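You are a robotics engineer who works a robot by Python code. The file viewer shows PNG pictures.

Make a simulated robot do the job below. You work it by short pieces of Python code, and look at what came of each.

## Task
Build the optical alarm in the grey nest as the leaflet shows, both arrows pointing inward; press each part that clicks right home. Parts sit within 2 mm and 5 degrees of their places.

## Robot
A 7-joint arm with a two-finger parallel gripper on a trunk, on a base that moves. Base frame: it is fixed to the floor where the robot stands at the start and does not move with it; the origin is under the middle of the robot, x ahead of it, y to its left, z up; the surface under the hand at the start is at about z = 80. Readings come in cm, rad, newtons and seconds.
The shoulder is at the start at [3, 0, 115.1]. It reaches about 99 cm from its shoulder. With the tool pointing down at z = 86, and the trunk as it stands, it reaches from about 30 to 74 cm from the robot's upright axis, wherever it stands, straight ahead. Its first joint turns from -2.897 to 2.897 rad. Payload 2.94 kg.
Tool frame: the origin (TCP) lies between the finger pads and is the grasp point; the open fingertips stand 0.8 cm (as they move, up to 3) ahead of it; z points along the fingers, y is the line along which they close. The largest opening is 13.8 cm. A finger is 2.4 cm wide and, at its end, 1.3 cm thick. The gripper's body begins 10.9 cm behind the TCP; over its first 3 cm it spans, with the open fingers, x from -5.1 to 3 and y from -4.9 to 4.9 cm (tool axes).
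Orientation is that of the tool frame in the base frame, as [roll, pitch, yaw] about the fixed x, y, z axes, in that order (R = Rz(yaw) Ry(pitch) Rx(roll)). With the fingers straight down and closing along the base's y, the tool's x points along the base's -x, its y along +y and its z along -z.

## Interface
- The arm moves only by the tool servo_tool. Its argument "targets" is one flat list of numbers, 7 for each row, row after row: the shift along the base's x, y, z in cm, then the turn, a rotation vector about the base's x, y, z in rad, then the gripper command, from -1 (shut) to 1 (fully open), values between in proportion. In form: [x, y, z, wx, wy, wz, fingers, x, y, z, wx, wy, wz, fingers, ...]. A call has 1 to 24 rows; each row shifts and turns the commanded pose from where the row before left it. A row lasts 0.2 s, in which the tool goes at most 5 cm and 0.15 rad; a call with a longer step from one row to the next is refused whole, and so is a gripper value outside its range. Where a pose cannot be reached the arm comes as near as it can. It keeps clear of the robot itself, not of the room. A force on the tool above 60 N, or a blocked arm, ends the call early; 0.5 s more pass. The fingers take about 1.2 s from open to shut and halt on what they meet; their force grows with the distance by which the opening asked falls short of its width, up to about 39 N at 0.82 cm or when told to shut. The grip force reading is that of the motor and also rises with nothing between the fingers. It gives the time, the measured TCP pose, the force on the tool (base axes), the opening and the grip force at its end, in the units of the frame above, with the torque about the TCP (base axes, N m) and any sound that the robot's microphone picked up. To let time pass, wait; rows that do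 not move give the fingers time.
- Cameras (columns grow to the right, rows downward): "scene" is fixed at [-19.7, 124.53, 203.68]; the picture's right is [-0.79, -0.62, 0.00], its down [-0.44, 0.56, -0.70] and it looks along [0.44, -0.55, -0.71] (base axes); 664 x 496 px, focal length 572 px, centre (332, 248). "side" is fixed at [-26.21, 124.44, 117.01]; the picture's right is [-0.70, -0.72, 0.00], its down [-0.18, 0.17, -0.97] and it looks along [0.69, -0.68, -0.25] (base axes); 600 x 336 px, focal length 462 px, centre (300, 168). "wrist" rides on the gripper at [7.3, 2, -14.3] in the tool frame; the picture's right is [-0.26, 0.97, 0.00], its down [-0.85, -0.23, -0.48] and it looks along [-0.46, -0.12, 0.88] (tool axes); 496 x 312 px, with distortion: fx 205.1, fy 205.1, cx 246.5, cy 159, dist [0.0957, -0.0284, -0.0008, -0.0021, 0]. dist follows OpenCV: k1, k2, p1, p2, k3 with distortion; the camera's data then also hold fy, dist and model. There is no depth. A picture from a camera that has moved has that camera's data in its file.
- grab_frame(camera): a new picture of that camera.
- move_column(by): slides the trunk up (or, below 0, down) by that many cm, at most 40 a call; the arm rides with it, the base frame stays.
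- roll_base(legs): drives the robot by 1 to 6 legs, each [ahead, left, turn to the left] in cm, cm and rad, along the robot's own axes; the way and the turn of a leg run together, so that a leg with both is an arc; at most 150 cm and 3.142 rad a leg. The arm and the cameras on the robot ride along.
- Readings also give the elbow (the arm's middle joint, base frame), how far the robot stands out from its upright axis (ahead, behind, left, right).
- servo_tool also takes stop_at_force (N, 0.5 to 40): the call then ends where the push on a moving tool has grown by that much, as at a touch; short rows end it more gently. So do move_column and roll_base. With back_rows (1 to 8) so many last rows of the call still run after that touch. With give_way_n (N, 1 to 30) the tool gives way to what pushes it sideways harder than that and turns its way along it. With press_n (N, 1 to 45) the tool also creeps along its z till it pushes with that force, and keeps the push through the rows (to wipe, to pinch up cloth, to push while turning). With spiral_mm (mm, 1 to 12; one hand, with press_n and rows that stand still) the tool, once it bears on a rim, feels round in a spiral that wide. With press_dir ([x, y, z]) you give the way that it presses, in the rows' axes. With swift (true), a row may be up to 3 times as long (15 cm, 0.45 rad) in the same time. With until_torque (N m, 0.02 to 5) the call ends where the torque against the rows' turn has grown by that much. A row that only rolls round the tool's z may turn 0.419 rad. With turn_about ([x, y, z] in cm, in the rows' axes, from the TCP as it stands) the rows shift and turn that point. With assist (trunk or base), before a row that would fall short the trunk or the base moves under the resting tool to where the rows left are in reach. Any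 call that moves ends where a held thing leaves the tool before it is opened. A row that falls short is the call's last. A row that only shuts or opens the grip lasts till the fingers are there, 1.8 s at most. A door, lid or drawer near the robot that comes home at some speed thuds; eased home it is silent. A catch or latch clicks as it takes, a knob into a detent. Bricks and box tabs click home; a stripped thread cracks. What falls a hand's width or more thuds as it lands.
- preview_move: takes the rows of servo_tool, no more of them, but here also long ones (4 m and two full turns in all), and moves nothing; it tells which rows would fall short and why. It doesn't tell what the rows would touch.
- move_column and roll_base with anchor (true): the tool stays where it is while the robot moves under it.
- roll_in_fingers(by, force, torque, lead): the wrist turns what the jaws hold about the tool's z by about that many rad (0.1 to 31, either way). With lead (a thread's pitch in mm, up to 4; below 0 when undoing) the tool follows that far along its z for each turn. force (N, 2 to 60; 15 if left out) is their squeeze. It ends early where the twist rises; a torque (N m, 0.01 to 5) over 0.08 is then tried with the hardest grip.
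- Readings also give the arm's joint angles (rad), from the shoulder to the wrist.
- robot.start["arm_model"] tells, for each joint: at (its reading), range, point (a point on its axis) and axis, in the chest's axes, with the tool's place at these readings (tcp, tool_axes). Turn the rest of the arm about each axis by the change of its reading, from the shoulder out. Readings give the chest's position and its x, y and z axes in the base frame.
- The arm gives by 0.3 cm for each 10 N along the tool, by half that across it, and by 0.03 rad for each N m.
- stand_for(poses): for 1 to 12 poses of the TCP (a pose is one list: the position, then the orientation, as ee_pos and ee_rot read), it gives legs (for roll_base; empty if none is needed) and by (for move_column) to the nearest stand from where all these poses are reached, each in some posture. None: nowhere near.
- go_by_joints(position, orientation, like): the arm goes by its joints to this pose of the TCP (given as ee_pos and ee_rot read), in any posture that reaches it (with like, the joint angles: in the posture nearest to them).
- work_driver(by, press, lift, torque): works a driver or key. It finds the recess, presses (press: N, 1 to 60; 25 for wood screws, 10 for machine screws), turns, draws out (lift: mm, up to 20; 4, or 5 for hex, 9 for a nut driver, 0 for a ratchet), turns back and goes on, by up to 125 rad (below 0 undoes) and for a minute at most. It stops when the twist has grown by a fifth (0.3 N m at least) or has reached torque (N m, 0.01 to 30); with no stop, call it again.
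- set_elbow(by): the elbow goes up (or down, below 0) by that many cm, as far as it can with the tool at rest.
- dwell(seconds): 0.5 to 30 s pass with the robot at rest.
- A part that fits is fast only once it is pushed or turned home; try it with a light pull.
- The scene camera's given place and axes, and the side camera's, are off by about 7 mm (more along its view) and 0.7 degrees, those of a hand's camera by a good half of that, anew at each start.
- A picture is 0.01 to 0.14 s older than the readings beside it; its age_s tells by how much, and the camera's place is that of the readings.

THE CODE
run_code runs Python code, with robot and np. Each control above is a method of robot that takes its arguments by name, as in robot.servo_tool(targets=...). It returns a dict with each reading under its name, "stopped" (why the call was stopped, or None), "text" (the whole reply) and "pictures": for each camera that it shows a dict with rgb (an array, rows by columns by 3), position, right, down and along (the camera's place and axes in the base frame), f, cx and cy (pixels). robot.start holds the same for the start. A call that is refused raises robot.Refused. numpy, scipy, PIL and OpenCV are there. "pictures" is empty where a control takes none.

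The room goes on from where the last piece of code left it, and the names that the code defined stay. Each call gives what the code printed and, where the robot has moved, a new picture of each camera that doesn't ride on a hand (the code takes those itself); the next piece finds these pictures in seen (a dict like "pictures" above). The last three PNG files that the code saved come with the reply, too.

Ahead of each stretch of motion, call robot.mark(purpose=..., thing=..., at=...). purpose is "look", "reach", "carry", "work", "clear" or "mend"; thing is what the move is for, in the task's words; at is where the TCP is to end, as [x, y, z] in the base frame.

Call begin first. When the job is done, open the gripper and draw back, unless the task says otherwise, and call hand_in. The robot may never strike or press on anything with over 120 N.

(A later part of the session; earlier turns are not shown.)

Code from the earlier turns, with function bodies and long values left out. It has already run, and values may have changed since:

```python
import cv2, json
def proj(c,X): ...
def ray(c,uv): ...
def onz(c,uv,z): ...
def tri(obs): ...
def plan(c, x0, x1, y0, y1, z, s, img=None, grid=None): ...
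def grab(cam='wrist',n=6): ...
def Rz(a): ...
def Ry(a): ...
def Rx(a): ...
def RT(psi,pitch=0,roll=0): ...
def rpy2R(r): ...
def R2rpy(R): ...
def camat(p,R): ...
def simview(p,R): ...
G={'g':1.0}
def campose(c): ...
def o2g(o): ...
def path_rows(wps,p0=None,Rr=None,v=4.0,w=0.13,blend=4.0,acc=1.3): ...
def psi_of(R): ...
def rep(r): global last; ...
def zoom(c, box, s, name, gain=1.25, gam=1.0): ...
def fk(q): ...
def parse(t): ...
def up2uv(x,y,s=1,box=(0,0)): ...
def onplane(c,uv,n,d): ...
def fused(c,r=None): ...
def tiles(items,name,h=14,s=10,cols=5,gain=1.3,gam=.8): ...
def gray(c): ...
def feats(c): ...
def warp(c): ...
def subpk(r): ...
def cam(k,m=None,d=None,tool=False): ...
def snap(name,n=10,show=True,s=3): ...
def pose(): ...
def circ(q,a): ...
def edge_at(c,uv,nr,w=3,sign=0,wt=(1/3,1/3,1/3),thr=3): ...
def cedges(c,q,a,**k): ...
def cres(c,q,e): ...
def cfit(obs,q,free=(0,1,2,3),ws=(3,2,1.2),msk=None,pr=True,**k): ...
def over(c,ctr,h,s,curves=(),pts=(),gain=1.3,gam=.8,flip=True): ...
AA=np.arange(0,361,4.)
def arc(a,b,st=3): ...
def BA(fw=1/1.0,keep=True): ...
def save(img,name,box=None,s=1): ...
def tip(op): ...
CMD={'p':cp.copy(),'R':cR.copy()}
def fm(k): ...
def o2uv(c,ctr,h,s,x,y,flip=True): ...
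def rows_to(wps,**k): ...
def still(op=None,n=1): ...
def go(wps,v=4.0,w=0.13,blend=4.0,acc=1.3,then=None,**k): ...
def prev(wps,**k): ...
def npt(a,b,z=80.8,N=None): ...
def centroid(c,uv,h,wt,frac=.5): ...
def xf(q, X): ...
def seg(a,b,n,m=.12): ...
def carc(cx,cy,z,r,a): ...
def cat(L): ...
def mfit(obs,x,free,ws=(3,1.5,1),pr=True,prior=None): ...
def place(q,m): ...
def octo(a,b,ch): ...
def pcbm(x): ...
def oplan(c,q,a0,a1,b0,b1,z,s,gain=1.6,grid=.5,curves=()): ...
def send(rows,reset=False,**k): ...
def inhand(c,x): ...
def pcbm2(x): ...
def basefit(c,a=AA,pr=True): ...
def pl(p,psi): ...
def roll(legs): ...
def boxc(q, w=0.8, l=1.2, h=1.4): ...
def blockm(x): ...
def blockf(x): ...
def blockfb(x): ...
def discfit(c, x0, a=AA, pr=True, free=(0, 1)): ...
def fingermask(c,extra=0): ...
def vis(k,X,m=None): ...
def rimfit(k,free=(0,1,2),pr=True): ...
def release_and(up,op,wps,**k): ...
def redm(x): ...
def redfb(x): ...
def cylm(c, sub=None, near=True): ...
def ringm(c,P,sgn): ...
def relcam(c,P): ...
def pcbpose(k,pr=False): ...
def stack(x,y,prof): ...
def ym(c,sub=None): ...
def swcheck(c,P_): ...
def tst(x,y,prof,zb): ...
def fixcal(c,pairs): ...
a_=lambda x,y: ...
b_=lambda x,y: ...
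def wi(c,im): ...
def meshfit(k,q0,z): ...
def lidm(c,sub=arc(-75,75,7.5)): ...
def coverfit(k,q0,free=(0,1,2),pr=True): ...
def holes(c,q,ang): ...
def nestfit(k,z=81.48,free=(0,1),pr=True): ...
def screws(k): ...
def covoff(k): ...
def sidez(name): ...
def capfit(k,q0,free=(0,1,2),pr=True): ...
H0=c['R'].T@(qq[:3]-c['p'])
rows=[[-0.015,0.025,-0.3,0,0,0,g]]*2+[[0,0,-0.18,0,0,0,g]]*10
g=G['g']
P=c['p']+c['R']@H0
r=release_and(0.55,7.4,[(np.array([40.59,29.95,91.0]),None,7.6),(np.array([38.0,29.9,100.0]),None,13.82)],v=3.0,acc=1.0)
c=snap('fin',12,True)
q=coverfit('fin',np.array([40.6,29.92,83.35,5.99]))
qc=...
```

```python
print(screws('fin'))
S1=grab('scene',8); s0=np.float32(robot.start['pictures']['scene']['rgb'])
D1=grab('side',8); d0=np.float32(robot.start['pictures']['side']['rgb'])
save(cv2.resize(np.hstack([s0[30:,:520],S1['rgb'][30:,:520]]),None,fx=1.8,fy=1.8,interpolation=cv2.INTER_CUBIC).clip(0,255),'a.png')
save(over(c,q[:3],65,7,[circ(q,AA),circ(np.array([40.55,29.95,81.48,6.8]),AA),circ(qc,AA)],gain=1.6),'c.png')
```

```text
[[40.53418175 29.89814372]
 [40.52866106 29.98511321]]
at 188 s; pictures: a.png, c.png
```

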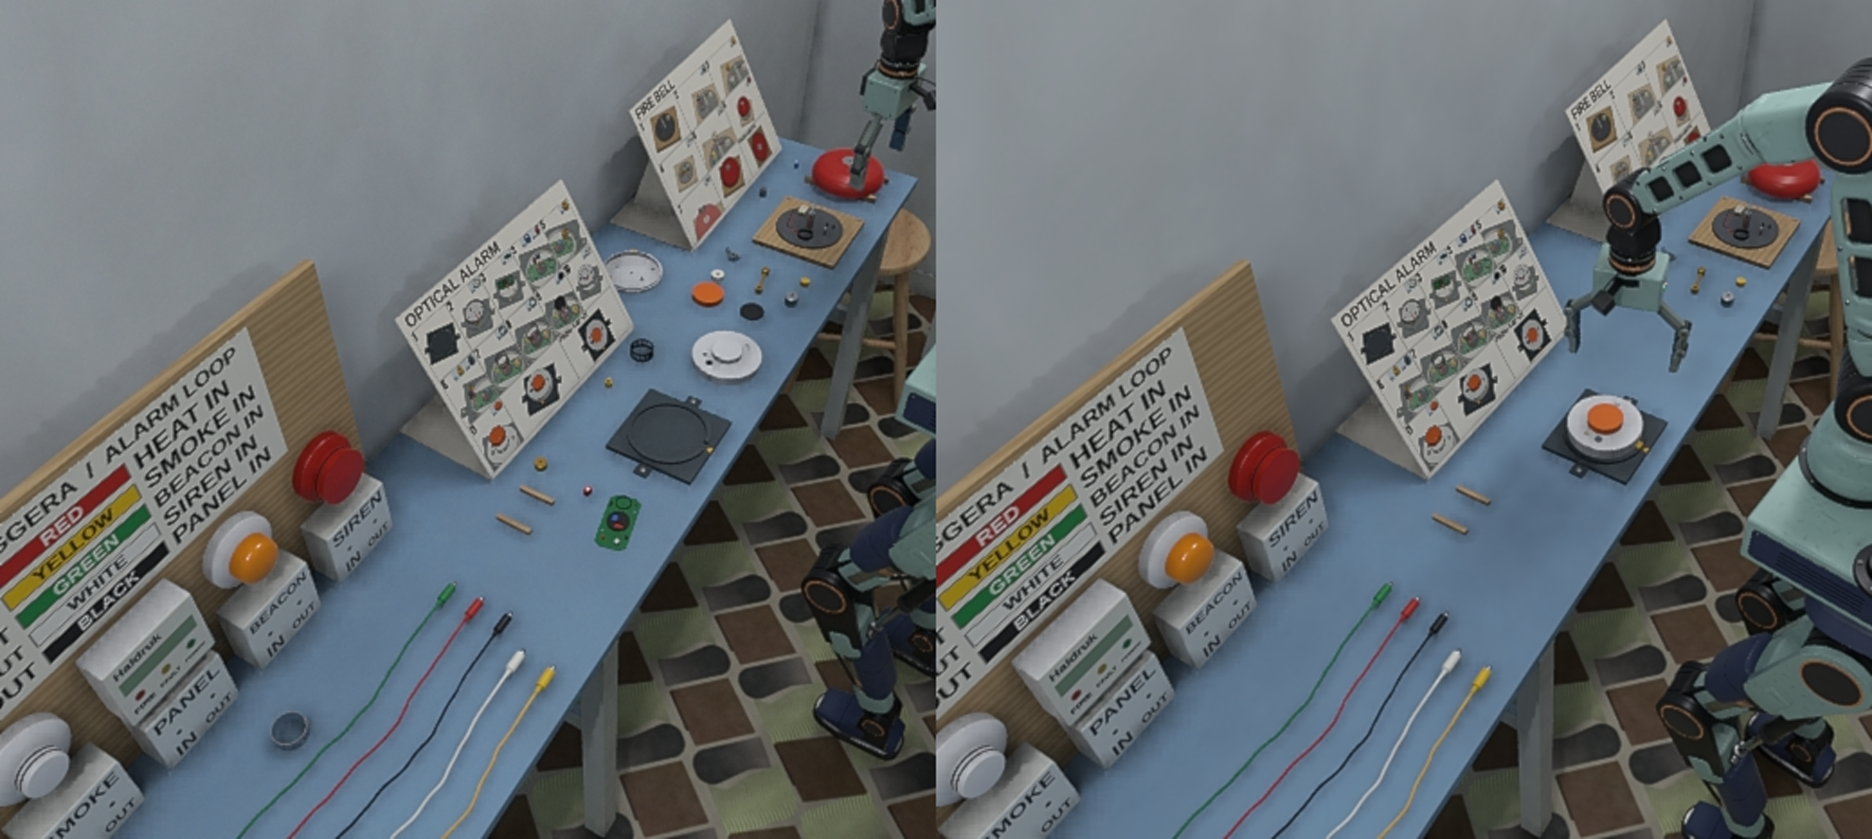

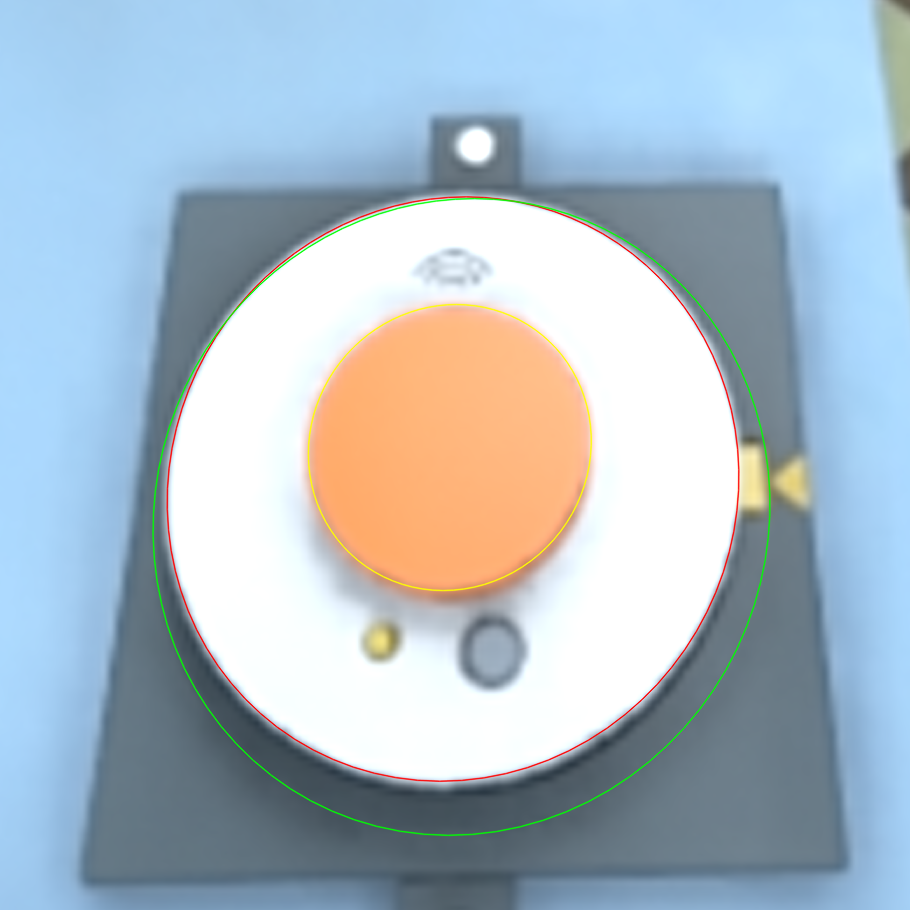

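Request:
hand_in()

```text
Handed in.
```

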